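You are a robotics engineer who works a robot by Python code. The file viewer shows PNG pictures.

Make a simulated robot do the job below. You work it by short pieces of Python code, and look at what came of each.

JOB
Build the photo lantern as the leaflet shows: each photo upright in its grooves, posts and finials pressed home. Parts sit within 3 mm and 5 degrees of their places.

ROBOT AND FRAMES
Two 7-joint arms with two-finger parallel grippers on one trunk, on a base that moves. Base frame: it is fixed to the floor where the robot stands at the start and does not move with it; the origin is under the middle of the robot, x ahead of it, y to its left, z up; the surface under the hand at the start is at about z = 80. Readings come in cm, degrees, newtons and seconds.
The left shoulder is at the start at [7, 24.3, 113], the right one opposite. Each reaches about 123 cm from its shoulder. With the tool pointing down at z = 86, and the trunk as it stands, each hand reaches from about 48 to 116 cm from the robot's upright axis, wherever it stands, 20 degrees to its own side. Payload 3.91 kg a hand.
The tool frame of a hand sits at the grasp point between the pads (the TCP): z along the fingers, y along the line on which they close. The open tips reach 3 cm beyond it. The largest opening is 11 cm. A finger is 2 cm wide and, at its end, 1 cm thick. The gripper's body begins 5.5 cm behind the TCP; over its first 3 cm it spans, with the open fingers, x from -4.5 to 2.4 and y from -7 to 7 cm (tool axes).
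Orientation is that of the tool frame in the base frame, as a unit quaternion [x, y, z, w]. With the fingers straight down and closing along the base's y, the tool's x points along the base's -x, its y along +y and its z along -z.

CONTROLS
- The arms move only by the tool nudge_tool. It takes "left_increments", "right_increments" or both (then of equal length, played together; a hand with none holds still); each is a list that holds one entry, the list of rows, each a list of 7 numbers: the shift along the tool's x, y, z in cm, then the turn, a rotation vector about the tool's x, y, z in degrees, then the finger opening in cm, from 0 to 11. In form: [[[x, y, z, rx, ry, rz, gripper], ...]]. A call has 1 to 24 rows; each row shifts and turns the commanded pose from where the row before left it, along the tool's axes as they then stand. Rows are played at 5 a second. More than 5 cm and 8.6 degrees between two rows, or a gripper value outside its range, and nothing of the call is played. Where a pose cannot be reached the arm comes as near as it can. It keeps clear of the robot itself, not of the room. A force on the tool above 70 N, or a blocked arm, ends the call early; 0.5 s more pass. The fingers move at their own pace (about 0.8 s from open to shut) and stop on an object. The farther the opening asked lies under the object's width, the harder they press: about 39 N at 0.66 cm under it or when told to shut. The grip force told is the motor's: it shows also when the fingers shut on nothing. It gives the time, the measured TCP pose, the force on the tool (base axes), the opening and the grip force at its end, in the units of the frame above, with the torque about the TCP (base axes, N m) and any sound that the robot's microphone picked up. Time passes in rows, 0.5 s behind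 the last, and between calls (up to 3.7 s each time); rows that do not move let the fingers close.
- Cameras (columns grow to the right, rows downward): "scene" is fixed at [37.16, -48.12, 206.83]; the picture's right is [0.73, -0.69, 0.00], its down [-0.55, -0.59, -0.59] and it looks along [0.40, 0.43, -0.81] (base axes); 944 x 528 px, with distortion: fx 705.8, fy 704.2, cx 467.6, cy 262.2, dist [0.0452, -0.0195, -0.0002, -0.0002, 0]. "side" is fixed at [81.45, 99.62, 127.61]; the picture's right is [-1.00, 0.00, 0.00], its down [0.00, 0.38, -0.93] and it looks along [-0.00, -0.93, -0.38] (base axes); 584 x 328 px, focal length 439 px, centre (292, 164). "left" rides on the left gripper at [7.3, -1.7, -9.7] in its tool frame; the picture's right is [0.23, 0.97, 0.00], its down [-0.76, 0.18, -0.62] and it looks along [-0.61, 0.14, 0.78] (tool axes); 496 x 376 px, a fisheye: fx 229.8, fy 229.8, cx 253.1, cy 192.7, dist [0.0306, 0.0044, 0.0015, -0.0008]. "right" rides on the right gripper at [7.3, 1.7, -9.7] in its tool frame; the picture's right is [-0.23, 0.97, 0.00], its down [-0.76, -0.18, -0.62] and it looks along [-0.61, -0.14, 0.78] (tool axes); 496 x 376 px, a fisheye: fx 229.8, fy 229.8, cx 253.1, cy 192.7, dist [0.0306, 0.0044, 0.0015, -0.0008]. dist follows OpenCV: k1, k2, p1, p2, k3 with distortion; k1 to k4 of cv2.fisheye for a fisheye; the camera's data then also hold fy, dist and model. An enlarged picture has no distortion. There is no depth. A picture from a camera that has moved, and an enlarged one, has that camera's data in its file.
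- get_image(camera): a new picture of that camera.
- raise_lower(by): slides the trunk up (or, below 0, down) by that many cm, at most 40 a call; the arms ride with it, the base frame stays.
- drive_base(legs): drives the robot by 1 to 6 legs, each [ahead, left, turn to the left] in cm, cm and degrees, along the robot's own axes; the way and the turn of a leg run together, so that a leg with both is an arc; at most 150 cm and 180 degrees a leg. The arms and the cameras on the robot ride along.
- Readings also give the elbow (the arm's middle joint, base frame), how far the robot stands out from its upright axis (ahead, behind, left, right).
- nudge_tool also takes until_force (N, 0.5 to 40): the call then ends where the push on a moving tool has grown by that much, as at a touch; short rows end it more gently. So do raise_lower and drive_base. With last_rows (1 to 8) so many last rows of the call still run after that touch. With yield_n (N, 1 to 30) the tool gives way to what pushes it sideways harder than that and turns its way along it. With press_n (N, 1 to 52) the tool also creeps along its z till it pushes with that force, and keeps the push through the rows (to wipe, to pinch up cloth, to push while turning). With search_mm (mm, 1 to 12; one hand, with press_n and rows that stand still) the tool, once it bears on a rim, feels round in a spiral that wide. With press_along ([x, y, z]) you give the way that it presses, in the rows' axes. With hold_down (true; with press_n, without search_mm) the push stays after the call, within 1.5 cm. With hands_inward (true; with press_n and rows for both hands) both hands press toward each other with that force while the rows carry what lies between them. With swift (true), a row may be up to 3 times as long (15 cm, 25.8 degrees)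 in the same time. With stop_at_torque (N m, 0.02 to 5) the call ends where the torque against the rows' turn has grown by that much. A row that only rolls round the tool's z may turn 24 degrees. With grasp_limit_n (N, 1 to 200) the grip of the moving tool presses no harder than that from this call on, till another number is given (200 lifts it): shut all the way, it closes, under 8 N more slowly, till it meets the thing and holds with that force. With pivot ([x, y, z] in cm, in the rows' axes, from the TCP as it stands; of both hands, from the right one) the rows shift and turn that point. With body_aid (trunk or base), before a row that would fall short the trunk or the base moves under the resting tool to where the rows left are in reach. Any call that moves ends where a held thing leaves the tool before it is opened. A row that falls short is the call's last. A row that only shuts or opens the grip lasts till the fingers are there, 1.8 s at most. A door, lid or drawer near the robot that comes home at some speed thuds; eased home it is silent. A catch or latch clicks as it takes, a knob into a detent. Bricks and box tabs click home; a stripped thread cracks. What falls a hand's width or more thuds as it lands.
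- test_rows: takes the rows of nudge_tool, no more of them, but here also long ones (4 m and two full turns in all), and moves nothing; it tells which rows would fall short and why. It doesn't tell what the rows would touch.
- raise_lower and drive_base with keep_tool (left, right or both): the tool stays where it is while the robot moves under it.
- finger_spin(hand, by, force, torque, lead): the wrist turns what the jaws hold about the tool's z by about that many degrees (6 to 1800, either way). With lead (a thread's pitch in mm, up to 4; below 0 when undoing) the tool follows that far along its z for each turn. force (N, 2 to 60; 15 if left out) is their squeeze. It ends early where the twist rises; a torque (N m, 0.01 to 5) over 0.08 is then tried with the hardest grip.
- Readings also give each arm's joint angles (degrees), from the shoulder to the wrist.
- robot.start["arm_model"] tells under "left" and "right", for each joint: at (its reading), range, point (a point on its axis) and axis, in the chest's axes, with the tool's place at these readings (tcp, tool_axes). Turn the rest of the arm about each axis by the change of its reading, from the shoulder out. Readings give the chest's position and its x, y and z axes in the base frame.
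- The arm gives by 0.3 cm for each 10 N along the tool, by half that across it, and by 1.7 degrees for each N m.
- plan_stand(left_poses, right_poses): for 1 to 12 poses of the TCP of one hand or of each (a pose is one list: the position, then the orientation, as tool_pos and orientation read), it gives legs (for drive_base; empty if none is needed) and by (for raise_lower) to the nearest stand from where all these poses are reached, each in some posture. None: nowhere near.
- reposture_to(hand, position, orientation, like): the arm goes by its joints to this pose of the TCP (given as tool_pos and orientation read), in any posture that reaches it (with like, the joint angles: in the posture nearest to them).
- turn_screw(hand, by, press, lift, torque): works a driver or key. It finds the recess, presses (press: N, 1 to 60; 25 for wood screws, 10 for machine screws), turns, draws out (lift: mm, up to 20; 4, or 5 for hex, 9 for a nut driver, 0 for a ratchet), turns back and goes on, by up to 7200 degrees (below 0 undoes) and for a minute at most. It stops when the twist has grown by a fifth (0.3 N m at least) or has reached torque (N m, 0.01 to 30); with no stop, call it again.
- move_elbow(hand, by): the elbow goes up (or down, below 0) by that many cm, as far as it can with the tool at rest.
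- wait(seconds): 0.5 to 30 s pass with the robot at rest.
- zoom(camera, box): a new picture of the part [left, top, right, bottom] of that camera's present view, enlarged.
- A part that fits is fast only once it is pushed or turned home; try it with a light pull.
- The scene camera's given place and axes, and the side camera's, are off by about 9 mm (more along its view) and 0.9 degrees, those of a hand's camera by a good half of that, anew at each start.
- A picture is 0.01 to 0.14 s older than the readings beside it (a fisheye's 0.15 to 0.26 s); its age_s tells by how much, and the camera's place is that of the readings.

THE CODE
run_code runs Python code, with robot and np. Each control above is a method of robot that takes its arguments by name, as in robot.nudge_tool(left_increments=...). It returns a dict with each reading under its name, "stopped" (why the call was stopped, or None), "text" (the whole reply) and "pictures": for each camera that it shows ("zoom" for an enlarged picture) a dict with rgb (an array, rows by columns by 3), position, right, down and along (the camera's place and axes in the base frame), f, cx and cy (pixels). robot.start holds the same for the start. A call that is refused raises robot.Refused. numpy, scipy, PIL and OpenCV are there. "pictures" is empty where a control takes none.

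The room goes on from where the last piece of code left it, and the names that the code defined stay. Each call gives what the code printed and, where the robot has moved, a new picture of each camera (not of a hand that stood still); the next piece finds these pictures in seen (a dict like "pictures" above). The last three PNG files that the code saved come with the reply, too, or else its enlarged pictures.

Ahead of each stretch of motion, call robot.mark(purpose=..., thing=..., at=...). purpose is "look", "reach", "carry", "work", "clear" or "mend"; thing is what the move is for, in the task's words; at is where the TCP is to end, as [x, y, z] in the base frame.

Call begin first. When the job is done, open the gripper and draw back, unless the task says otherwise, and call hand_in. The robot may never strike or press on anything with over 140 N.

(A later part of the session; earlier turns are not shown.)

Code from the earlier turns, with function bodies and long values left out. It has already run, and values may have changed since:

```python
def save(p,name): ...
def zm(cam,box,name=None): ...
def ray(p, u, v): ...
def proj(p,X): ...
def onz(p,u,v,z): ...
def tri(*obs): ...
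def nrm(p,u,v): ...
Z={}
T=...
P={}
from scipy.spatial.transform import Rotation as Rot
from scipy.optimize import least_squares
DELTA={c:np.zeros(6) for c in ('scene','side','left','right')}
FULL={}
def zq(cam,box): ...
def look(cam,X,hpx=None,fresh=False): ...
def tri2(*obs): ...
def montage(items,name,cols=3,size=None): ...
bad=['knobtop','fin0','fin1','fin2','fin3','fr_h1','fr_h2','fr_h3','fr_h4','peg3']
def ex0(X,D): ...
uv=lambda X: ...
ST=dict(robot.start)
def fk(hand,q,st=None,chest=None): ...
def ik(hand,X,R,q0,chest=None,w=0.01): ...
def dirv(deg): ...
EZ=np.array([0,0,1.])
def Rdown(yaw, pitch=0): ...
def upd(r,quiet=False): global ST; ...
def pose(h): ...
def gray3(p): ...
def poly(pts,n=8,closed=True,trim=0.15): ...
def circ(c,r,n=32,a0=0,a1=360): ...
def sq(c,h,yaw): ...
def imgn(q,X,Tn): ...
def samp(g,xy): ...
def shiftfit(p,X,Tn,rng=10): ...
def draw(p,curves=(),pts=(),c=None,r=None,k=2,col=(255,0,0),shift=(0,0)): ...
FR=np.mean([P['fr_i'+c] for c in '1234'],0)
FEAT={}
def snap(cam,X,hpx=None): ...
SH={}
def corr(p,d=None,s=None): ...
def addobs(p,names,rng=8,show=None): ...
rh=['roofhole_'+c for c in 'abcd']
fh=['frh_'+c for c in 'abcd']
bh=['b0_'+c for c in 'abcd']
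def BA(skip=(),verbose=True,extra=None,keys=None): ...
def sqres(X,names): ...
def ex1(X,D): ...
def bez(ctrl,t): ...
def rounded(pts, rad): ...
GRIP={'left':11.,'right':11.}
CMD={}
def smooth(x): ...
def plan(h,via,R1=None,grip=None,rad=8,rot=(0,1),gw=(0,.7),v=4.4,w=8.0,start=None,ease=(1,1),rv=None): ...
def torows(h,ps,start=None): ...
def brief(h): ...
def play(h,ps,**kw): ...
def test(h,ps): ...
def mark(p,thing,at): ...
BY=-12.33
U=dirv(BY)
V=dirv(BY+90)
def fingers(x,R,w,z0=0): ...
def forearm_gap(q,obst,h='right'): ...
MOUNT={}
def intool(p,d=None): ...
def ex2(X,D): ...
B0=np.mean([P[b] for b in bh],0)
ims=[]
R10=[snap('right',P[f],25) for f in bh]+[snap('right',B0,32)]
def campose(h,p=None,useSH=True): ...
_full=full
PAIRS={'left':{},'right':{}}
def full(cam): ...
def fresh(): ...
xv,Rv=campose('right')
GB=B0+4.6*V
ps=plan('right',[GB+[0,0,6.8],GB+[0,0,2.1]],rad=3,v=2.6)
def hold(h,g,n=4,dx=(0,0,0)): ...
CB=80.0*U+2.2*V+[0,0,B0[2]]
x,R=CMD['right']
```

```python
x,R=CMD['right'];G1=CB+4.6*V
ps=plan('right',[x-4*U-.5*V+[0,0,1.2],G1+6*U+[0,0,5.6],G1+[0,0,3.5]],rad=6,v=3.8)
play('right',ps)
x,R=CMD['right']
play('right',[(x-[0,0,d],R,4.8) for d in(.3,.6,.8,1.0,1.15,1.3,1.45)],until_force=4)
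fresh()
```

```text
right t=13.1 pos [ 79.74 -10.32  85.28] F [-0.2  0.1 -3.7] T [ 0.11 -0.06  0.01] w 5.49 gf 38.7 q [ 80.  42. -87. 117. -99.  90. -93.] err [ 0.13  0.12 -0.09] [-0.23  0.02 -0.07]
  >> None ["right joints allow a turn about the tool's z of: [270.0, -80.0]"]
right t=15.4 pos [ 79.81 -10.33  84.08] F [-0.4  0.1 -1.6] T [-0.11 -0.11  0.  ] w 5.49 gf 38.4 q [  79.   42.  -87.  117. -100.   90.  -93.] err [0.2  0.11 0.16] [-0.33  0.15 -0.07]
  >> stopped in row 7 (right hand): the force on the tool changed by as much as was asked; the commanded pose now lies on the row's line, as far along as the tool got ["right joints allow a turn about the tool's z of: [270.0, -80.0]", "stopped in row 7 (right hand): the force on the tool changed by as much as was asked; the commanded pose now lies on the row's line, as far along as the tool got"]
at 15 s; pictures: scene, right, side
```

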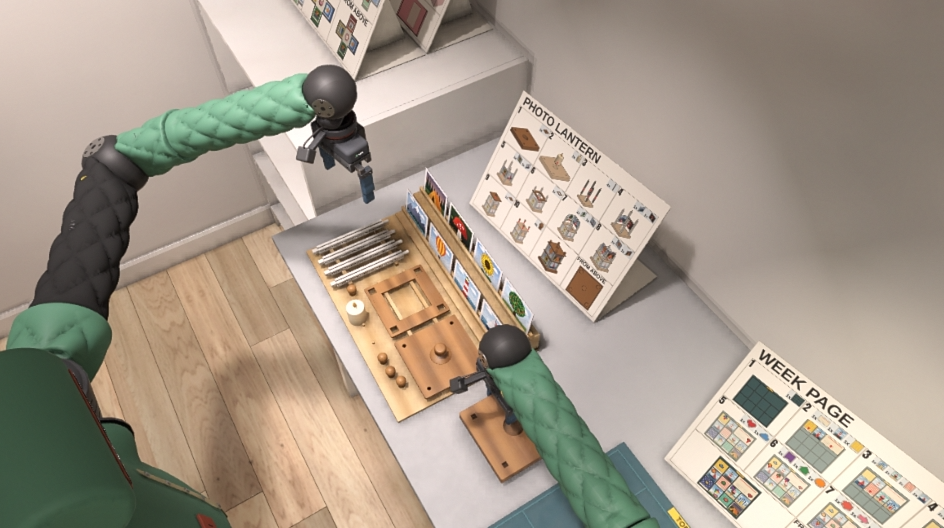

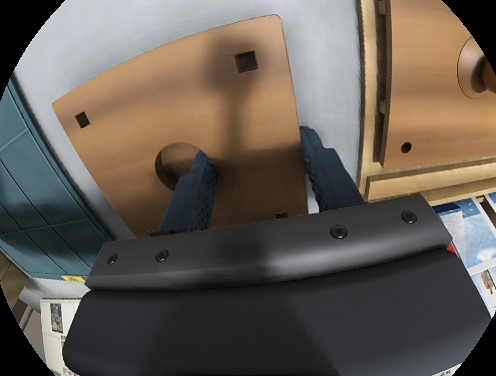

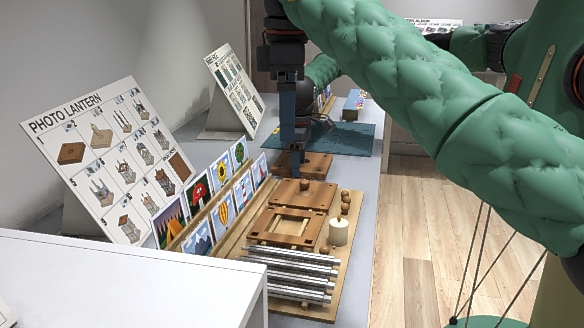

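```python
mark('clear','base',CMD['right'][0]+[0,0,17])
play('right',hold('right',7.4,2))
r=upd(robot.raise_lower(by=17),True);brief('right');brief('left')
fresh()
for h in CMD: CMD[h]=((campose(h)[0]+pose(h)[0])/2,CMD[h][1])
print(ST['chest position'])
az=dirv(BY-100)
def obs_pose(dist=31,z=108,azd=-100,pitch=42):
    cam=CB+dist*dirv(BY+azd);cam[2]=z
    R=Rdown(BY+azd+180-10,pitch)
    return cam-R@MOUNT['right'][0],R
xo,Ro=obs_pose();print(xo)
q,e=ik('right',xo,Ro,np.array(ST['right_joint angles']));print(q,e,fk('right',q)[2][3])
pp=dict(FULL['right']);pp['position']=xo+Ro@MOUNT['right'][0];pp['_R']=Ro@MOUNT['right'][1];pp['shot']=None
for dz in(0,18,26): print(proj(corr(pp),np.array(sq(CB+[0,0,dz],5.43,BY))).round(0).tolist())
```

```text
right t=16.1 pos [ 79.84 -10.32  84.05] F [-0.4  0.5  1.3] T [-0.02 -0.01 -0.03] w 7.38 gf 0.1 q [  79.   42.  -87.  116. -100.   90.  -93.] err [ 0.03  0.01 -0.03] [-0.11  0.01  0.  ]
  >> None ["right joints allow a turn about the tool's z of: [270.0, -80.0]"]
right t=18.8 pos [ 79.84 -10.38 100.81] F [-0.3  0.2  0.9] T [ 0.01 -0.01  0.03] w 7.38 gf 0.1 q [  79.   42.  -87.  117. -100.   89.  -93.] err [ 0.03 -0.05 16.73] [ 0.2  -0.25  0.11]
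left t=18.8 pos [ 82.31  34.37 127.31] F [-0.1  0.   0.1] T [ 0.07 -0.02 -0.01] w 10.99 gf 0.1 q [  78.   57.  -55.  112.   93. -115.   54.] err [ 0.02  0.01 16.82] [-0.23  0.23 -0.11]
[14.32, 0.18, 129.63]
[ 74.66 -34.45 105.68]
[ 128.4    75.28 -147.    131.54 -105.99   27.98 -172.  ] 4.939604688130253 [ 34.53 -75.94 137.07]
[[316.0, 22.0], [249.0, 51.0], [278.0, 83.0], [332.0, 63.0]]
[[358.0, 134.0], [270.0, 159.0], [298.0, 173.0], [363.0, 156.0]]
[[376.0, 206.0], [281.0, 224.0], [306.0, 221.0], [374.0, 208.0]]
at 19 s; pictures: scene, right, left, side
```

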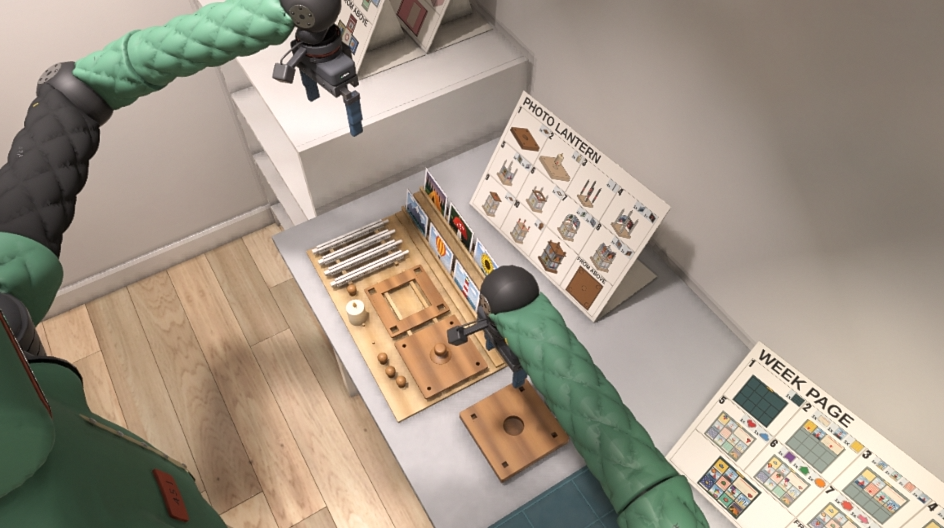

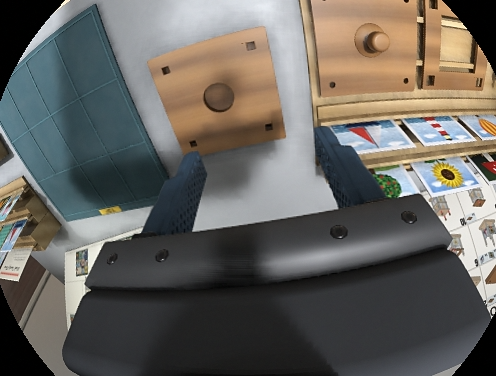

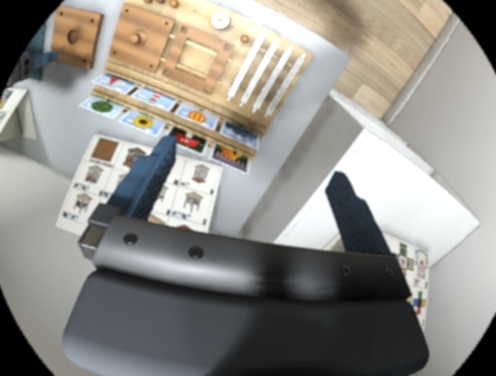

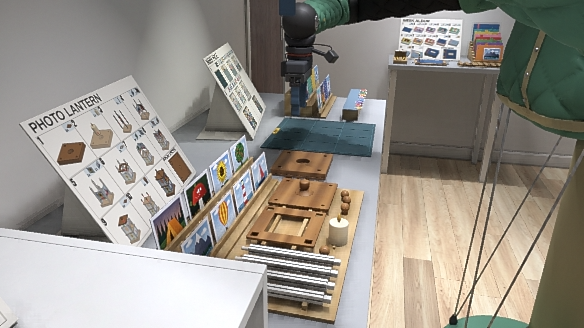

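```python
b1=['b1_'+c for c in 'abcd']
X=np.array([onz(corr(FULL['right']),*c,81.87) for c in[(165,70),(193,143),(269,127),(251,46)]]);print(X)
for n,x_ in zip(b1,X): P[n]=x_;FEAT[n]=lambda X:poly(sq(X,0.48,BY))
C1=X.mean(0);show=[]
for n in b1: addobs(snap('right',P[n],26),[n],14,show)
Z['b1s']=snap('scene',C1);Z['b1d']=snap('side',C1);Z['b1l']=snap('left',C1,27)
for k in('b1s','b1d','b1l'): addobs(Z[k],b1,8,show)
addobs(snap('right',P['roofhole_b']*.5+P['roofhole_d']*.5,40),rh,8,show)
addobs(snap('left',P['roofhole_a']*.5+P['roofhole_d']*.5,28),rh,8,show)
addobs(snap('left',FR,28),fh,6,show)
montage(show,'a.png',10)
BA(bad,verbose=False,extra=ex2)
def sqpose(names):
    A=np.array([P[n] for n in names]);d=A[1]-A[0]+A[2]-A[3];e=A[3]-A[0]+A[2]-A[1]
    return A.mean(0),(np.degrees(np.arctan2(d[1],d[0]))+np.degrees(np.arctan2(e[1],e[0]))-90)/2,sqres(P,names)[1].mean()
print(sqpose(b1),[[round(float(np.linalg.norm(proj(corr(p),P[k])[0]-[u,v])),1) for p,u,v in T[k]] for k in b1])
def obs_pose(dist=31,z=109,azd=-102,tz=12,off=12):
    cam=CB+dist*dirv(BY+azd);cam[2]=z;d=CB+[0,0,tz]-cam;d/=np.linalg.norm(d)
    xh=np.cross(EZ,d);xh/=np.linalg.norm(xh)
    R=np.c_[xh,np.cross(d,xh),d]
    R=R@Rot.from_euler('y',off,degrees=True).as_matrix()
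    return cam-R@MOUNT['right'][0],R
xo,Ro=obs_pose();print(xo,Ro)
q,e=ik('right',xo,Ro,np.array(ST['right_joint angles']));print(q,e,fk('right',q)[2][3])
pp=dict(FULL['right']);pp['position']=xo+Ro@MOUNT['right'][0];pp['_R']=Ro@MOUNT['right'][1];pp['shot']=None
for dz in(0,18,26): print(proj(corr(pp),np.array(sq(CB+[0,0,dz],5.43,BY))).round(0).tolist())
```

```text
[[ 72.18 -19.26  81.87]
 [ 82.75 -21.51  81.87]
 [ 85.17 -10.93  81.87]
 [ 74.65  -8.61  81.87]]
scene [-0.18  1.09 -0.57  0.14 -0.29  0.39] [0.18 0.2  0.12 0.08 0.07 0.06]
side [-0.52  0.06  0.18 -0.08  0.01 -0.59] [0.14 0.14 0.14 0.06 0.07 0.08]
left [-0.27 -0.27 -0.65 -0.12 -0.12 -0.33] [0.04 0.03 0.07 0.08 0.07 0.06]
right [-0.33  0.49  0.34 -0.07  0.25 -0.43] [0.03 0.03 0.08 0.08 0.06 0.06]
(array([ 78.65, -15.07,  81.83]), np.float64(-12.36694988377419), np.float64(10.87135157868059)) [[0.1, 0.2, 0.1, 0.4], [0.5, 0.4, 0.3, 3.5], [0.8, 0.2, 0.1, 0.5], [0.4, 0.4, 0.4, 0.1]]
[ 74.29 -36.96 102.65] [[-0.97  0.18  0.17]
 [ 0.23  0.4   0.89]
 [ 0.09  0.9  -0.43]]
[  58.73   83.13  -78.29  115.71  -32.58   43.13 -170.28] 0.05529915508196142 [ 29.29 -77.41 125.17]
[[170.0, 76.0], [198.0, 138.0], [230.0, 111.0], [210.0, 59.0]]
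[[283.0, 37.0], [306.0, 126.0], [322.0, 97.0], [306.0, 30.0]]
[[359.0, 23.0], [372.0, 123.0], [372.0, 93.0], [361.0, 21.0]]
at 19 s; pictures: a.png
```

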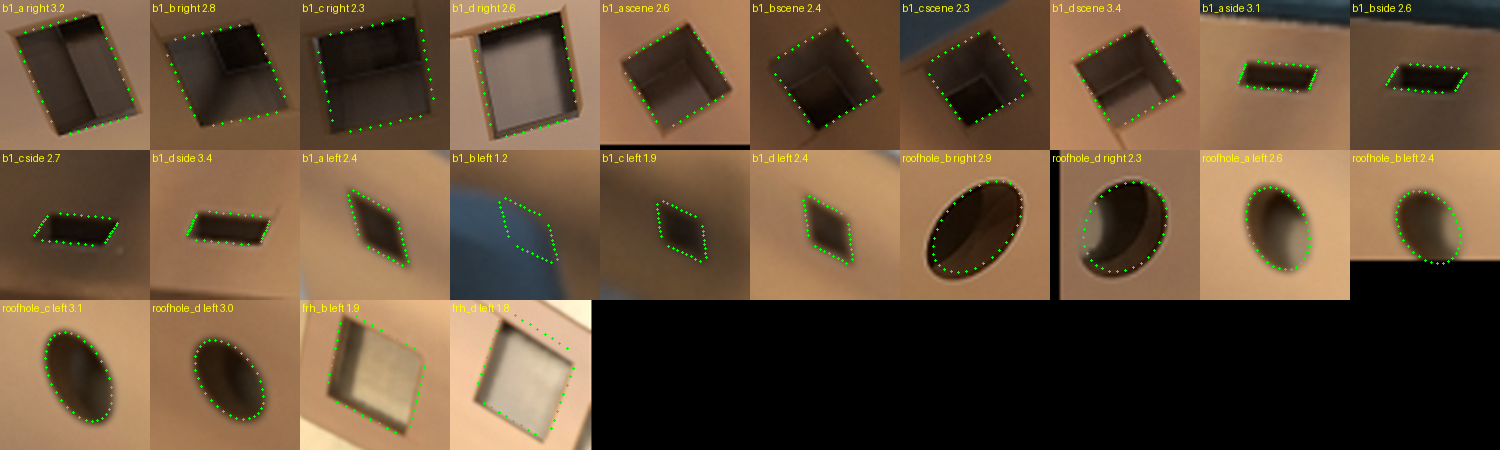

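```python
T['b1_b']=[o for o in T['b1_b'] if o[0] is not Z['b1l']]
for f in('frh_b','frh_d'): T[f]=[o for o in T[f] if o[0]['shot']!=('left',ST['clock'])]
def obs_pose(dist=31,z=109,azd=-102,tz=12,off=17,roll=90):
    cam=CB+dist*dirv(BY+azd);cam[2]=z;d=CB+[0,0,tz]-cam;d/=np.linalg.norm(d)
    xh=np.cross(EZ,d);xh/=np.linalg.norm(xh)
    R=np.c_[xh,np.cross(d,xh),d]@Rot.from_euler('z',roll,degrees=True).as_matrix()@Rot.from_euler('y',off,degrees=True).as_matrix()@Rot.from_euler('x',-5,degrees=True).as_matrix()
    return cam-R@MOUNT['right'][0],R
for roll in(40,60,90):
    xo,Ro=obs_pose(roll=roll);print(xo,Ro[:,2],np.degrees(Rot.from_matrix(Ro@CMD['right'][1].T).magnitude()))
    q,e=ik('right',xo,Ro,np.array(ST['right_joint angles']));print(q,e,fk('right',q)[2][3])
    pp=dict(FULL['right']);pp['position']=xo+Ro@MOUNT['right'][0];pp['_R']=Ro@MOUNT['right'][1];pp['shot']=None
    for dz in(0,18,26): print(proj(corr(pp),np.array(sq(CB+[0,0,dz],5.43,BY))).round(0).tolist())
print('flame',P['flame'],'peg2',P['peg2'],'tray',P['traycorner'])
cx=P['flame'].copy()
Z['c1']=snap('scene',cx-[0,0,3]);Z['c2']=snap('side',cx-[0,0,3]);Z['c3']=snap('left',cx-[0,0,3],25)
def cand(c,r=1.85,zt=84.85,zb=80.35): return [circ([c[0],c[1],z],r,40)[0] for z in(zt,zb)]
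montage([draw(Z[k],pts=cand(cx),c=cx-[0,0,3],r=125,k=2) for k in('c1','c2','c3')],'a.png')
```

```text
[ 71.9  -36.14 100.99] [ 0.25  0.95 -0.19] 89.8260139241288
[  54.62   84.31  -82.26  116.51   -5.99   40.17 -158.51] 0.06231251545919402 [ 27.94 -77.61 124.94]
[[178.0, 162.0], [238.0, 191.0], [244.0, 150.0], [195.0, 124.0]]
[[235.0, 63.0], [312.0, 113.0], [303.0, 81.0], [245.0, 42.0]]
[[278.0, 1.0], [358.0, 65.0], [336.0, 43.0], [276.0, -2.0]]
[ 70.6  -35.89 100.37] [ 0.34  0.93 -0.15] 103.2641830177782
[  56.29   86.01  -87.23  119.36    4.12   34.93 -150.35] 0.07197925574089546 [ 26.6  -77.85 125.76]
[[202.0, 183.0], [267.0, 190.0], [260.0, 150.0], [205.0, 142.0]]
[[222.0, 71.0], [312.0, 92.0], [291.0, 64.0], [223.0, 48.0]]
[[239.0, -2.0], [339.0, 31.0], [309.0, 17.0], [236.0, -4.0]]
[ 68.6  -35.04 100.25] [ 0.48  0.86 -0.16] 125.85340988800422
[  61.43   88.7   -95.52  125.21   19.46   25.27 -138.02] 0.1026948188462563 [ 24.44 -78.14 127.09]
[[246.0, 197.0], [307.0, 172.0], [281.0, 140.0], [229.0, 159.0]]
[[210.0, 90.0], [298.0, 64.0], [265.0, 50.0], [198.0, 70.0]]
[[186.0, 20.0], [288.0, -4.0], [255.0, 0.0], [181.0, 20.0]]
flame [72.57 24.54 86.71] peg2 [71.23 17.64 80.81] tray [75.11 46.54 80.35]
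at 19 s; pictures: a.png
```

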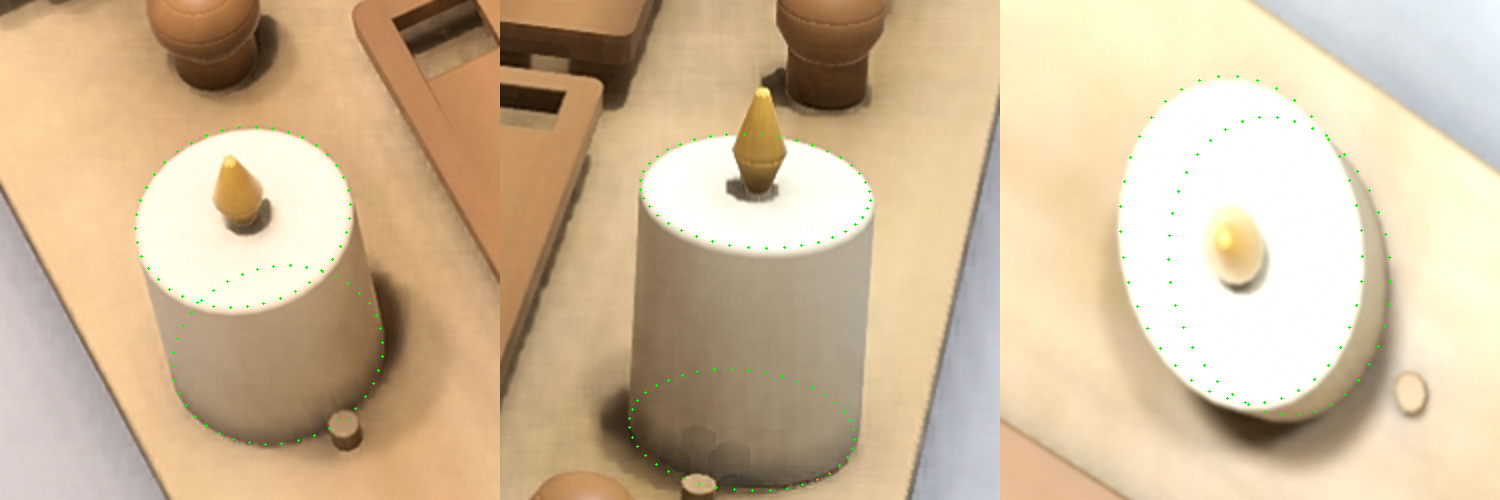

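```python
def play2(pl,pr,**kw):
    n=max(len(pl),len(pr));pl=pl+[pl[-1]]*(n-len(pl));pr=pr+[pr[-1]]*(n-len(pr))
    r=upd(robot.nudge_tool(left_increments=[torows('left',pl)],right_increments=[torows('right',pr)],**kw),True)
    for h,ps in(('left',pl),('right',pr)): GRIP[h]=ps[-1][2];CMD[h]=ps[-1][:2];brief(h)
xo,Ro=obs_pose(roll=60,tz=14)
x,R=CMD['right']
pr=plan('right',[(x+xo)/2+[0,0,5],xo],Ro,11,rad=20,rot=(0.05,1))
CAN=np.array([72.58,24.52,85.8])
pl=plan('left',[CAN+[0,0,14],CAN],Rdown(BY),6.0,rad=10,rot=(0,.7),v=4.0)
test('right',pr);test('left',pl)
mark('reach','candle',CAN)
play2(pl,pr);fresh()
```

```text
16 rows every row is in reach
13 rows every row is in reach
left t=23.2 pos [72.24 24.55 86.17] F [-0.6  0.7 -0.2] T [-0.02 -0.06 -0.01] w 6.01 gf 0.1 q [ 60.  58. -84. 122.  66. -82.  53.] err [-0.34  0.03  0.37] [0.25 0.2  0.04]
  >> None ["left joints allow a turn about the tool's z of: [230.0, -120.0]", "right joints allow a turn about the tool's z of: [330.0, -20.0]"]
right t=23.2 pos [ 70.61 -35.39 100.83] F [-0.6  0.  -0.7] T [-0.05 -0.01  0.  ] w 10.98 gf 0.0 q [  30.   85.  -60.  120.    5.   36. -152.] err [-0.18  0.09 -0.01] [ 0.17 -0.16  0.08]
  >> None ["left joints allow a turn about the tool's z of: [230.0, -120.0]", "right joints allow a turn about the tool's z of: [330.0, -20.0]"]
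at 23 s; pictures: scene, right, left, side
```

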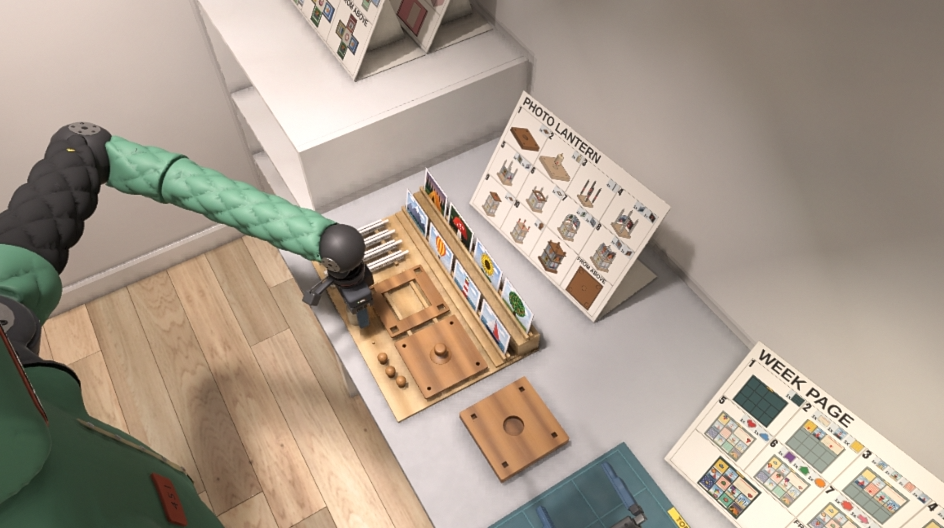

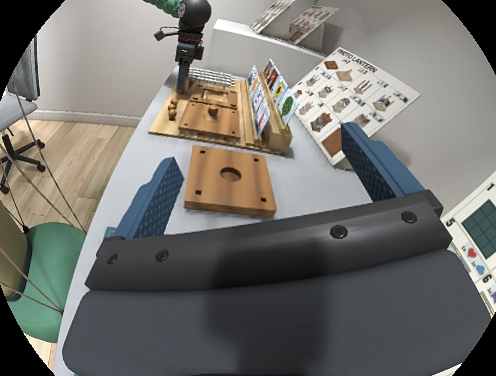

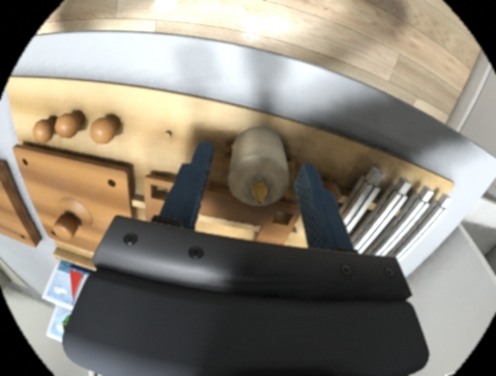

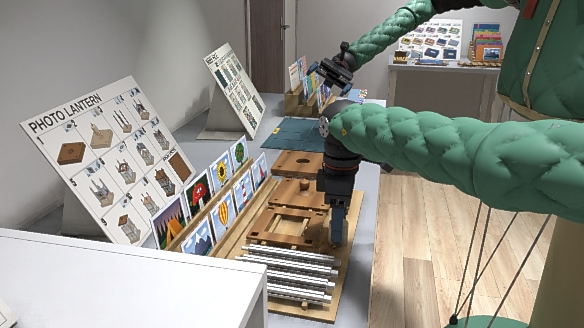

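```python
show=[]
for n in b1: addobs(snap('right',P[n],26),[n],14,show)
addobs(snap('right',P['roofhole_b']*.5+P['roofhole_c']*.5,32),rh,10,show)
for n in('roofhole_a','roofhole_c'): addobs(snap('left',P[n],26),[n],20,show)
montage(show,'a.png',10)
BA(bad,verbose=False,extra=ex2)
print({k:v for k,v in SH.items() if k[1]==ST['clock']})
print(sqpose(b1),[[round(float(np.linalg.norm(proj(corr(p),P[k])[0]-[u,v])),1) for p,u,v in T[k]] for k in b1+rh])
print('vis',campose('left')[0],campose('left',useSH=False)[0],pose('left')[0],CMD['left'][0])
print(np.degrees(Rot.from_matrix(campose('left')[1]@CMD['left'][1].T).as_rotvec()))
Z['c4']=snap('left',[72.58,24.52,83],50)
draw(Z['c4'],pts=cand([72.58,24.52],1.88,84.75,80.3),k=2).save('b.png')
```

```text
scene [-0.14  1.13 -0.57  0.18 -0.31  0.33] [0.16 0.2  0.11 0.08 0.06 0.05]
side [-0.43 -0.04  0.17 -0.13 -0.06 -0.59] [0.12 0.13 0.13 0.06 0.06 0.08]
left [-0.32 -0.28 -0.69 -0.15 -0.   -0.37] [0.04 0.03 0.06 0.07 0.06 0.05]
right [-0.34  0.43  0.36 -0.26  0.34 -0.42] [0.03 0.03 0.06 0.06 0.04 0.05]
{('left', 23.2): array([-0.01, -0.1 , -0.06,  0.  ,  0.  ,  0.  ]), ('right', 23.2): array([ 0.06,  0.02, -0.01, -0.06, -0.  , -0.02])}
(array([ 78.72, -15.06,  81.82]), np.float64(-12.303929929587852), np.float64(10.87516116401571)) [[0.5, 0.2, 0.2, 0.5, 6.8], [0.4, 0.7, 0.3, 8.0], [0.7, 0.3, 0.2, 0.3, 8.6], [0.3, 0.6, 0.6, 0.2, 8.7], [0.3, 0.4, 0.4, 0.1, 0.4, 0.3, 0.2, 0.2, 3.9, 0.2], [0.2, 0.3, 0.1, 0.1, 0.3, 0.4, 0.2, 0.3, 0.3, 1.3], [0.2, 0.1, 0.2, 0.1, 0.2, 0.2, 0.3, 0.4, 0.7, 0.2], [0.1, 0.3, 0.3, 0.3, 0.3, 0.5, 0.2, 0.2, 2.8]]
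vis [72.48 24.36 86.02] [72.49 24.45 86.08] [72.24 24.55 86.17] [72.58 24.52 85.8 ]
[ 0.02  0.39 -0.01]
at 23 s; pictures: a.png, b.png
```

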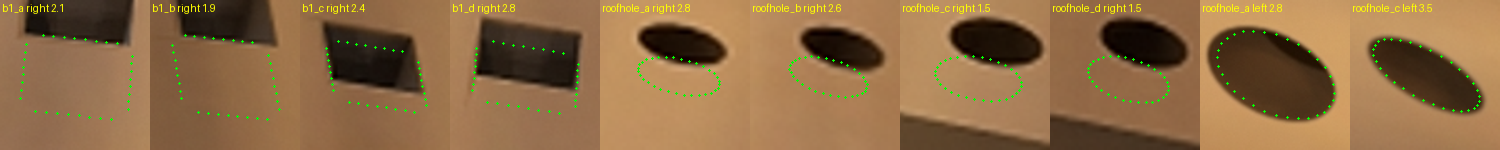

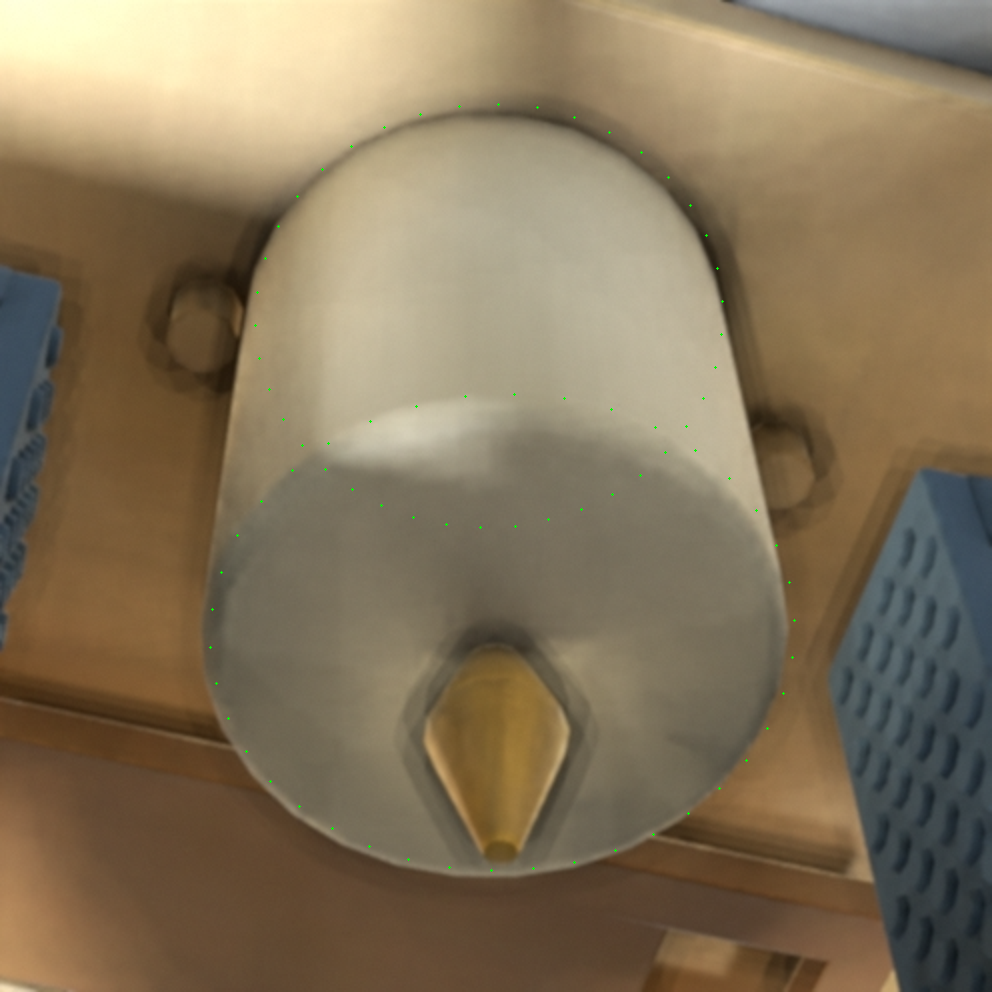

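```python
now=ST['clock']
for k in T: T[k]=[o for o in T[k] if o[0]['shot']!=('right',now)]
SH.pop(('right',now));BA(bad,verbose=False,extra=ex2)
fresh();show=[]
for n in b1: addobs(snap('right',P[n],26),[n],34,show)
addobs(snap('right',P['roofhole_b']*.5+P['roofhole_c']*.5,32),rh,30,show)
montage(show,'a.png',10)
for k in b1+rh:
    p,u,v=T[k][-1];print(k,p['f'],np.array([u,v])-proj(corr(p),P[k])[0])
print(FULL['right']['position'],pose('right')[0],campose('right')[0])
```

```text
scene [-0.26  1.07 -0.52  0.14 -0.26  0.41] [0.18 0.2  0.12 0.08 0.07 0.06]
side [-0.59  0.03  0.2  -0.1   0.04 -0.57] [0.14 0.13 0.13 0.06 0.07 0.08]
left [-0.3  -0.27 -0.67 -0.14 -0.06 -0.31] [0.04 0.03 0.07 0.07 0.07 0.06]
right [-0.31  0.49  0.34 -0.07  0.24 -0.4 ] [0.03 0.03 0.07 0.08 0.06 0.06]
b1_a 1850.3 [ -0.62 -31.62]
b1_b 1850.3 [ -4.88 -29.  ]
b1_c 1850.3 [ -3.88 -22.12]
b1_d 1850.3 [ -1.25 -24.5 ]
roofhole_a 1528.9 [ -0.12 -14.5 ]
roofhole_b 1528.9 [ -1.38 -13.75]
roofhole_c 1528.9 [  0.12 -17.12]
roofhole_d 1528.9 [ -1.88 -16.25]
[ 65.83 -43.24 108.96] [ 70.61 -35.39 100.83] [ 70.76 -35.49 100.84]
at 23 s; pictures: a.png
```

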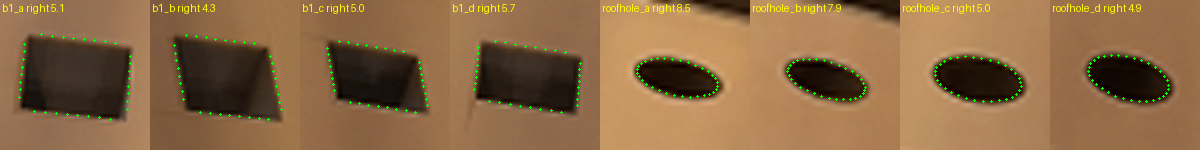

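```python
def fingerbox(x,R,w):
    out=[]
    for s in(-1,1):
        out.append(np.array([x+R@[a,s*w/2,b] for a,b in((-.97,-1),(-.97,3),(.97,3),(.97,-1))]))
        out.append(np.array([x+R@[a,s*(w/2+1),b] for a,b in((-.97,1),(-.97,3),(.97,3),(.97,1))]))
    return out
xr,Rr=campose('right');xl,Rl=campose('left')
a=snap('scene',xr+Rr@[0,0,2]);b=snap('side',xr+Rr@[0,0,2]);c=snap('scene',xl+Rl@[0,0,2]);d=snap('side',xl+Rl@[0,0,2]);e=snap('right',xl+Rl@[0,0,2],20)
montage([draw(a,fingerbox(xr,Rr,10.98),k=1.5),draw(b,fingerbox(xr,Rr,10.98),k=2.4)],'a.png',1)
montage([draw(p,fingerbox(xl,Rl,6.01),c=xl+Rl@[0,0,2],r=125,k=2.4) for p in(c,d,e)],'b.png',3)
```

```text
at 23 s; pictures: a.png, b.png
```

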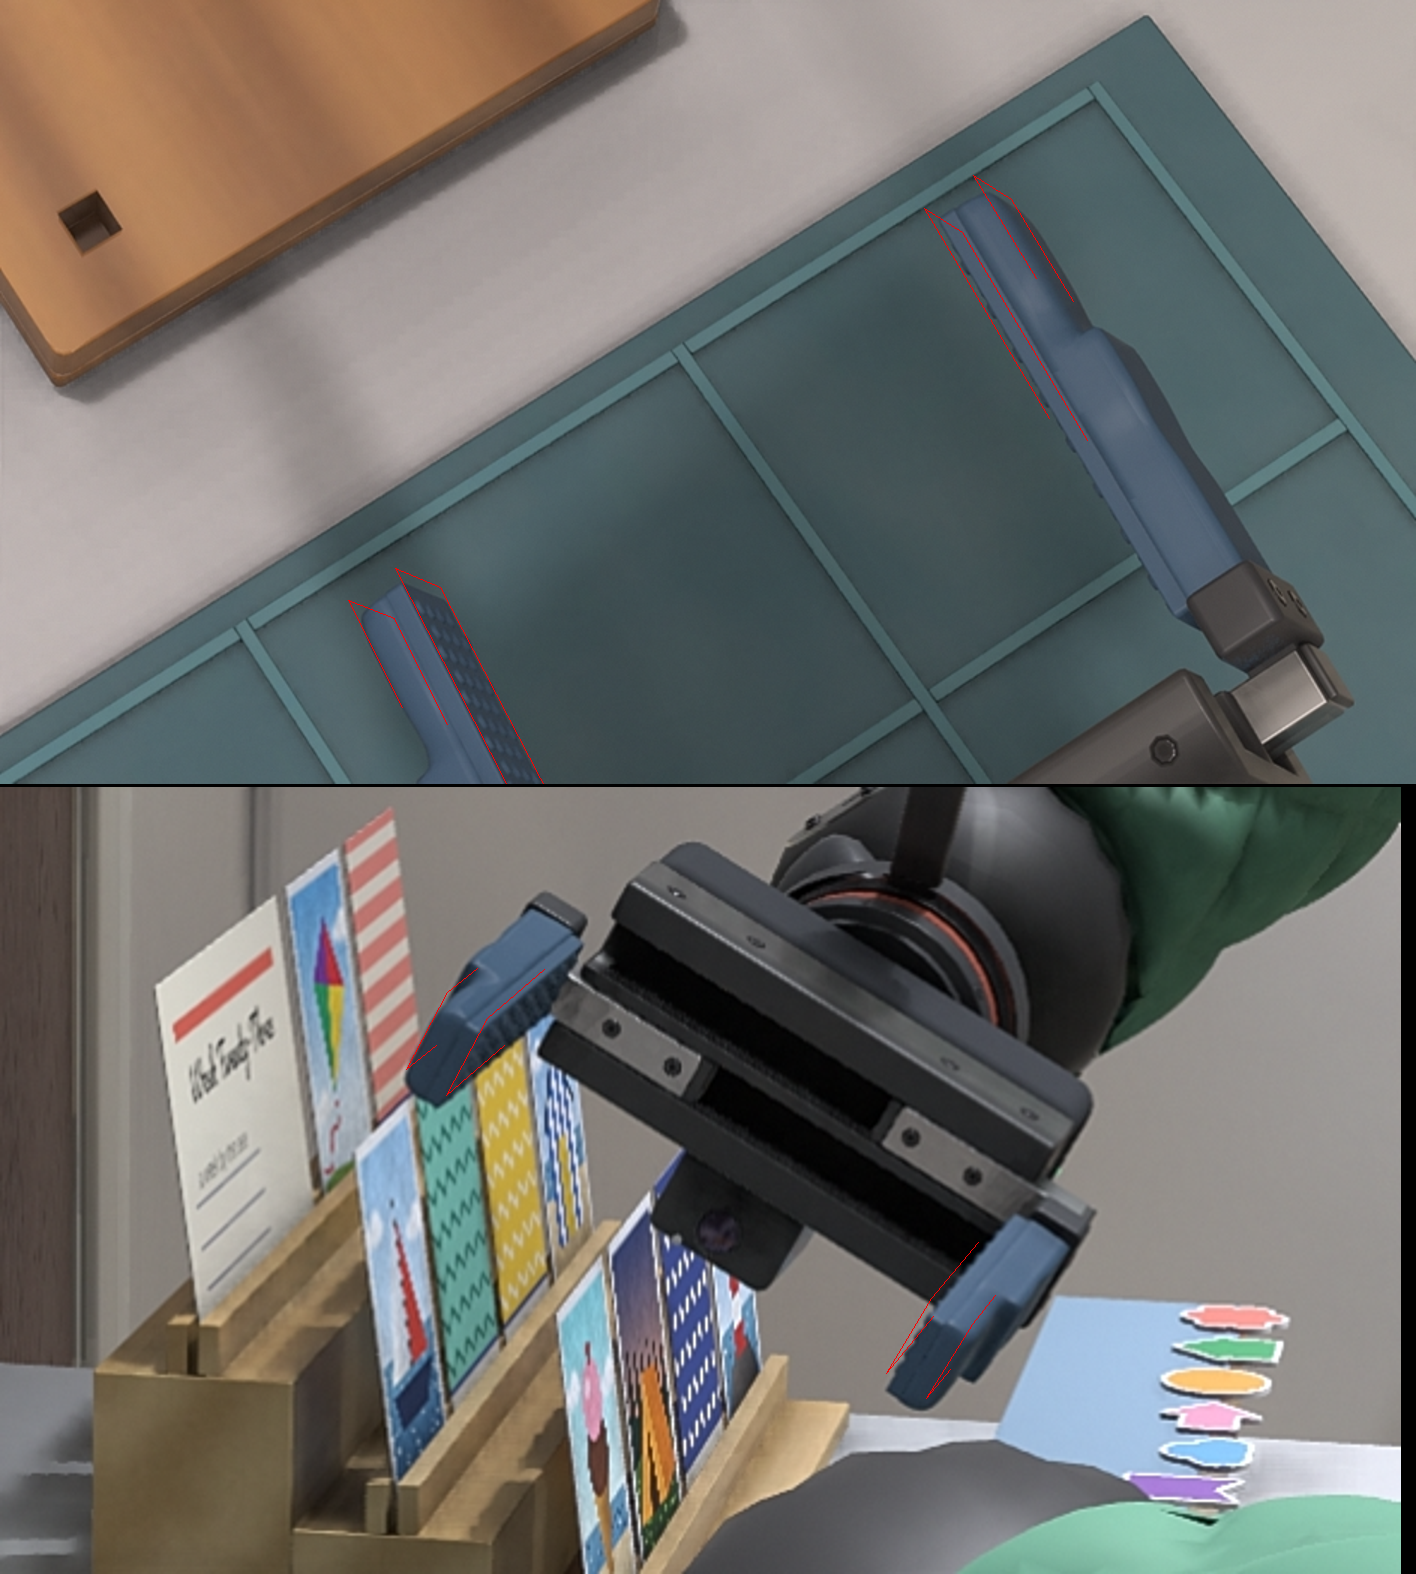

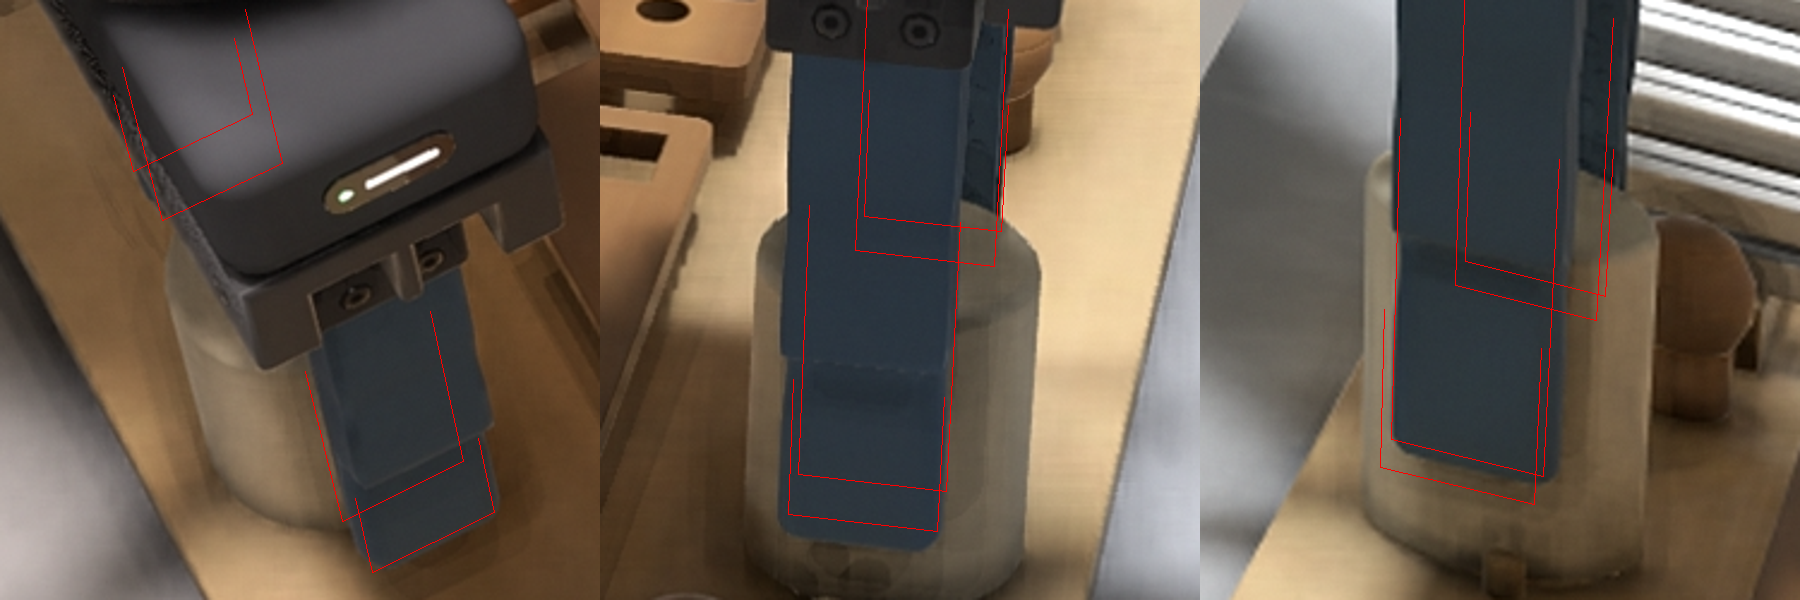

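```python
Z['Rf3']=zq('right',[140,140,200,200]);Z['Rf4']=zq('right',[315,105,375,165])
Z['Lf3']=zq('left',[180,125,240,185]);Z['Lf4']=zq('left',[275,145,335,205])
for k in('Rf3','Rf4','Lf3','Lf4'): Z[k]['shot']=None
montage([Z[k]['rgb'] for k in('Rf3','Rf4','Lf3','Lf4')],'a.png',2)
```

```text
at 23 s; pictures: a.png
```

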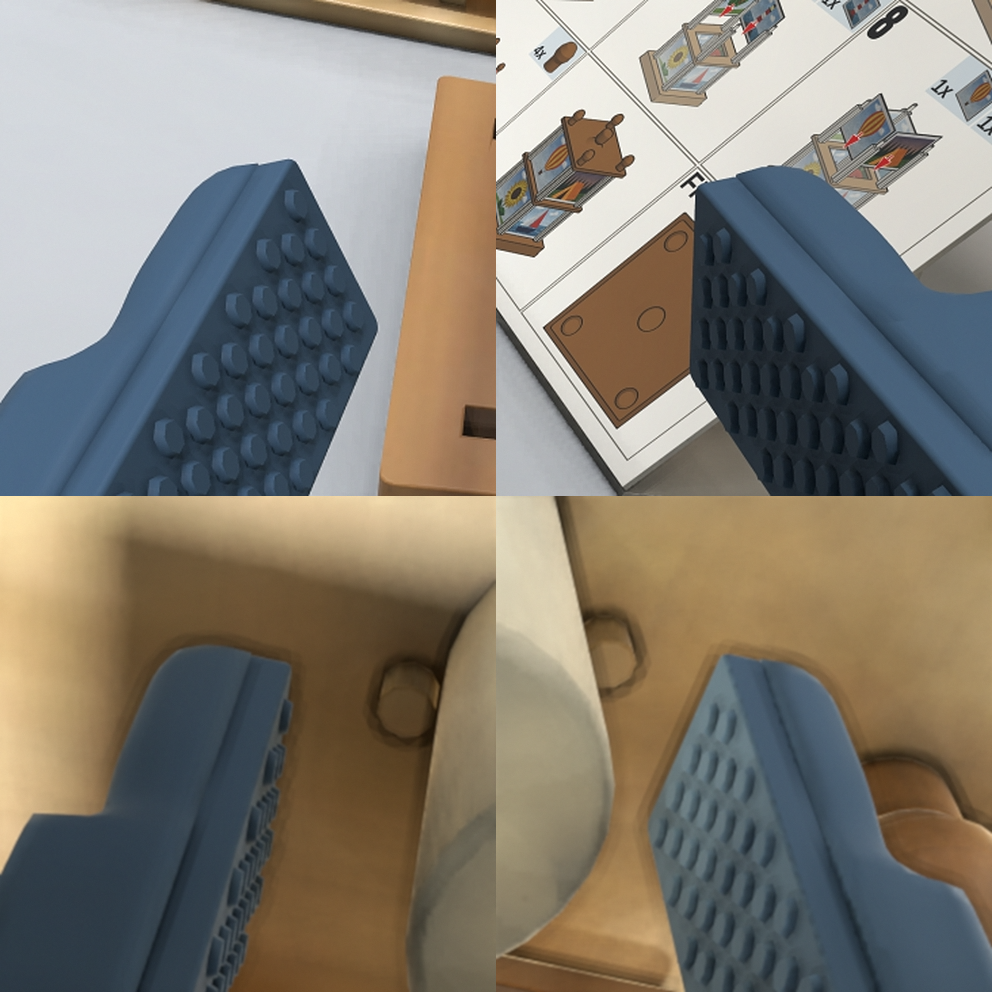

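```python
FT=[(Z[k],u,v,sx,sy,w) for k,u,v,sx,sy,w in [('Rf1',272,150,1,-1,7.59),('Rf1',350,335,-1,-1,7.59),('Rf2',161,170,1,1,7.59),('Lf1',319,168,1,-1,10.99),('Lf2',238,143,1,1,10.99),('Lf2',151,299,-1,1,10.99),
 ('Rf3',293,159,1,-1,10.99),('Rf3',378,328,-1,-1,10.99),('Rf4',199,185,1,1,10.99),('Rf4',195,381,-1,1,10.99),('Lf3',291,167,1,-1,6.0),('Lf4',227,159,1,1,6.0),('Lf4',152,330,-1,1,6.0)]]
Z['fa'],Z['fb']=a,b
FW=[(Z['fa'],405/1.5,583/1.5,FULL['right'],1,-1,10.99),(Z['fa'],443/1.5,603/1.5,FULL['right'],-1,-1,10.99),(Z['fb'],448/2.4,312/2.4,FULL['right'],-1,1,10.99),(Z['fb'],887/2.4,603/2.4,FULL['right'],-1,-1,10.99)]
P['fing']=np.array([.96,.03,3.0]);AUX=['fing']
def BA(skip=(),verbose=True,extra=None,nfev=12):
    names=[k for k in T if k not in skip and len(T[k])>0]
    pics={};
    for n,k in enumerate(names):
        for p,u,v in T[k]: pics.setdefault(id(p),(p,[],[],[]));e=pics[id(p)];e[1].append(n);e[2].append((u,v));e[3].append(max(0.5,0.012*p['f']/np.linalg.norm(P[k]-p['position'])) if k in FEAT else 1.3)
    names+=AUX
    X0=np.array([P[k] for k in names]);cams=list(DELTA)
    shots=sorted({p['shot'] for p,_,_,_ in pics.values() if p['cam'] in('left','right')})
    sig={'scene':[.45,.45,.7,.55,.55,.55],'side':[.45,.45,.7,.55,.55,.55],'left':[.3,.3,.45,.3,.3,.3],'right':[.3,.3,.45,.3,.3,.3]}
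    ns=6*len(shots)
    def res(x):
        D={c:x[6*i:6*i+6] for i,c in enumerate(cams)};S={s:x[24+6*i:30+6*i] for i,s in enumerate(shots)}
        X=x[24+ns:].reshape(-1,3);r=[]
        for p,idx,o,sg in pics.values():
            e=((proj(corr(p,D[p['cam']],S.get(p['shot'],np.zeros(6))),X[idx])-o)/np.array(sg)[:,None]).ravel()
            r.append(np.sign(e)*np.sqrt(2*2.25*(np.sqrt(1+e*e/2.25)-1)))
        for c in cams: r.append(D[c]/sig[c])
        for s in shots: r.append(S[s]/[.08,.08,.08,.05,.05,.05])
        r.append(((X-X0)/5).ravel())
        if extra: r.append(extra(dict(zip(names,X)),D,S))
        return np.concatenate(r)
    s=least_squares(res,np.r_[np.concatenate([DELTA[c] for c in cams]),np.concatenate([SH.get(s,np.zeros(6)) for s in shots]),X0.ravel()],max_nfev=nfev)
    for i,c in enumerate(cams): DELTA[c]=s.x[6*i:6*i+6]
    C=np.linalg.inv(s.jac.T@s.jac);sd_=np.sqrt(np.diag(C))
    for i,c in enumerate(cams): print(c,DELTA[c],sd_[6*i:6*i+6])
    for i,c in enumerate(shots):
        SH[c]=s.x[24+6*i:30+6*i]
        if verbose: print(c,SH[c])
    for n,k in enumerate(names):
        P[k]=s.x[24+ns+3*n:27+ns+3*n]
        if verbose and (k in FEAT or k in AUX): print(k,P[k],sd_[24+ns+3*n:27+ns+3*n],[round(float(np.linalg.norm(proj(corr(p),P[k])[0]-[u,v])),1) for p,u,v in T.get(k,[])])
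def ex3(X,D,S):
    r=[ex1(X,D)];hx,dy,tz=X['fing']
    for p,u,v,sx,sy,w in FT:
        r.append((proj(intool(p,D[p['cam']]),[sx*hx,sy*(w/2+dy),tz])[0]-[u,v])/2.0)
    for p,u,v,hp,sx,sy,w in FW:
        t,Rm=MOUNT[hp['cam']];q=corr(hp,np.zeros(6),S.get(hp['shot'],np.zeros(6)));R=np.array([q['right'],q['down'],q['along']]).T@Rm.T
        r.append((proj(corr(p,D[p['cam']]),q['position']+R@(np.array([sx*hx,sy*(w/2+dy),tz])-t))[0]-[u,v])/2.0)
    r.append([(tz-3.0)/.2,(hx-.96)/.1,dy/.15])
    return np.concatenate(r)
BA(bad,extra=ex3)
print([ (proj(intool(p),[sx*P['fing'][0],sy*(w/2+P['fing'][1]),P['fing'][2]])[0]-[u,v]).round(1).tolist() for p,u,v,sx,sy,w in FT])
```

```text
scene [-0.33  0.95 -0.75  0.16 -0.31  0.34] [0.15 0.18 0.14 0.07 0.06 0.04]
side [-0.29 -0.36  0.21 -0.08 -0.01 -0.66] [0.11 0.13 0.14 0.06 0.05 0.07]
left [-0.29 -0.18 -1.08 -0.11 -0.06 -0.38] [0.02 0.05 0.07 0.07 0.05 0.05]
right [-0.33  0.59 -0.18 -0.13  0.25 -0.51] [0.01 0.05 0.06 0.06 0.04 0.04]
('left', 0.0) [-0.01  0.04  0.07  0.   -0.    0.  ]
('left', 2.0) [ 0.07  0.03  0.03 -0.01 -0.04  0.  ]
('left', 18.8) [-0.11  0.02  0.01  0.01  0.04  0.01]
('left', 23.2) [-0.02 -0.13  0.   -0.   -0.   -0.01]
('right', 0.0) [ 0.07  0.04  0.06 -0.01 -0.02 -0.03]
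('right', 2.0) [ 0.12  0.11 -0.16  0.04  0.02 -0.02]
('right', 5.6) [ 0.01  0.01 -0.03 -0.   -0.    0.01]
('right', 18.8) [-0.08 -0.01 -0.02  0.02  0.01 -0.  ]
('right', 23.2) [-0.02 -0.09  0.03 -0.04 -0.03  0.  ]
roofhole_a [74.64 12.05 82.49] [0.04 0.03 0.07] [0.3, 0.2, 0.4, 0.1, 0.3, 0.2, 0.1, 0.4, 0.3, 0.2]
roofhole_b [85.16  9.42 82.49] [0.04 0.03 0.07] [0.2, 0.2, 0.2, 0.1, 0.3, 0.3, 0.3, 0.3, 0.3, 0.3]
roofhole_c [72.01  1.52 82.49] [0.04 0.03 0.07] [0.2, 0.1, 0.1, 0.2, 0.1, 0.3, 0.3, 0.2, 0.1, 0.0]
roofhole_d [82.53 -1.1  82.5 ] [0.04 0.03 0.07] [0.1, 0.3, 0.1, 0.2, 0.2, 0.3, 0.2, 0.1, 0.1]
frh_a [75.7  16.35 82.35] [0.04 0.04 0.07] [0.4, 0.1, 0.5]
frh_b [86.23 13.73 82.34] [0.04 0.04 0.07] [0.3, 0.4, 0.4, 0.1]
frh_c [88.86 24.26 82.35] [0.05 0.04 0.07] [0.2, 0.3, 0.1]
frh_d [78.33 26.88 82.35] [0.04 0.04 0.07] [0.2, 0.4, 0.1]
b0_a [109.86 -28.26  82.36] [0.06 0.05 0.08] [0.0, 0.3, 0.1]
b0_b [120.45 -30.55  82.36] [0.06 0.05 0.08] [0.2, 0.1, 0.2]
b0_c [122.75 -19.95  82.36] [0.06 0.05 0.08] [0.1, 0.1]
b0_d [112.15 -17.66  82.36] [0.05 0.04 0.08] [0.3, 0.3, 0.2, 0.1]
b1_a [ 72.01 -19.13  82.33] [0.04 0.04 0.06] [0.2, 0.4, 0.1, 0.2, 0.3]
b1_b [ 82.61 -21.44  82.33] [0.04 0.04 0.06] [0.6, 0.3, 0.3, 0.1]
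b1_c [ 84.94 -10.84  82.32] [0.04 0.04 0.07] [1.2, 0.2, 0.2, 0.2, 0.2]
b1_d [74.33 -8.54 82.32] [0.04 0.04 0.06] [0.6, 0.3, 0.3, 0.1, 0.3]
fing [0.97 0.08 2.91] [0.01 0.01 0.07] []
[[-1.2, -0.4], [0.2, 0.7], [-2.5, 1.9], [-0.0, -0.7], [-0.9, -0.1], [-1.2, -1.3], [-1.0, 0.7], [0.0, 0.6], [2.5, -0.2], [-0.1, -5.2], [1.0, 0.9], [1.3, -1.0], [-0.6, 1.7]]
at 23 s; pictures: none, as the robot has not moved
```

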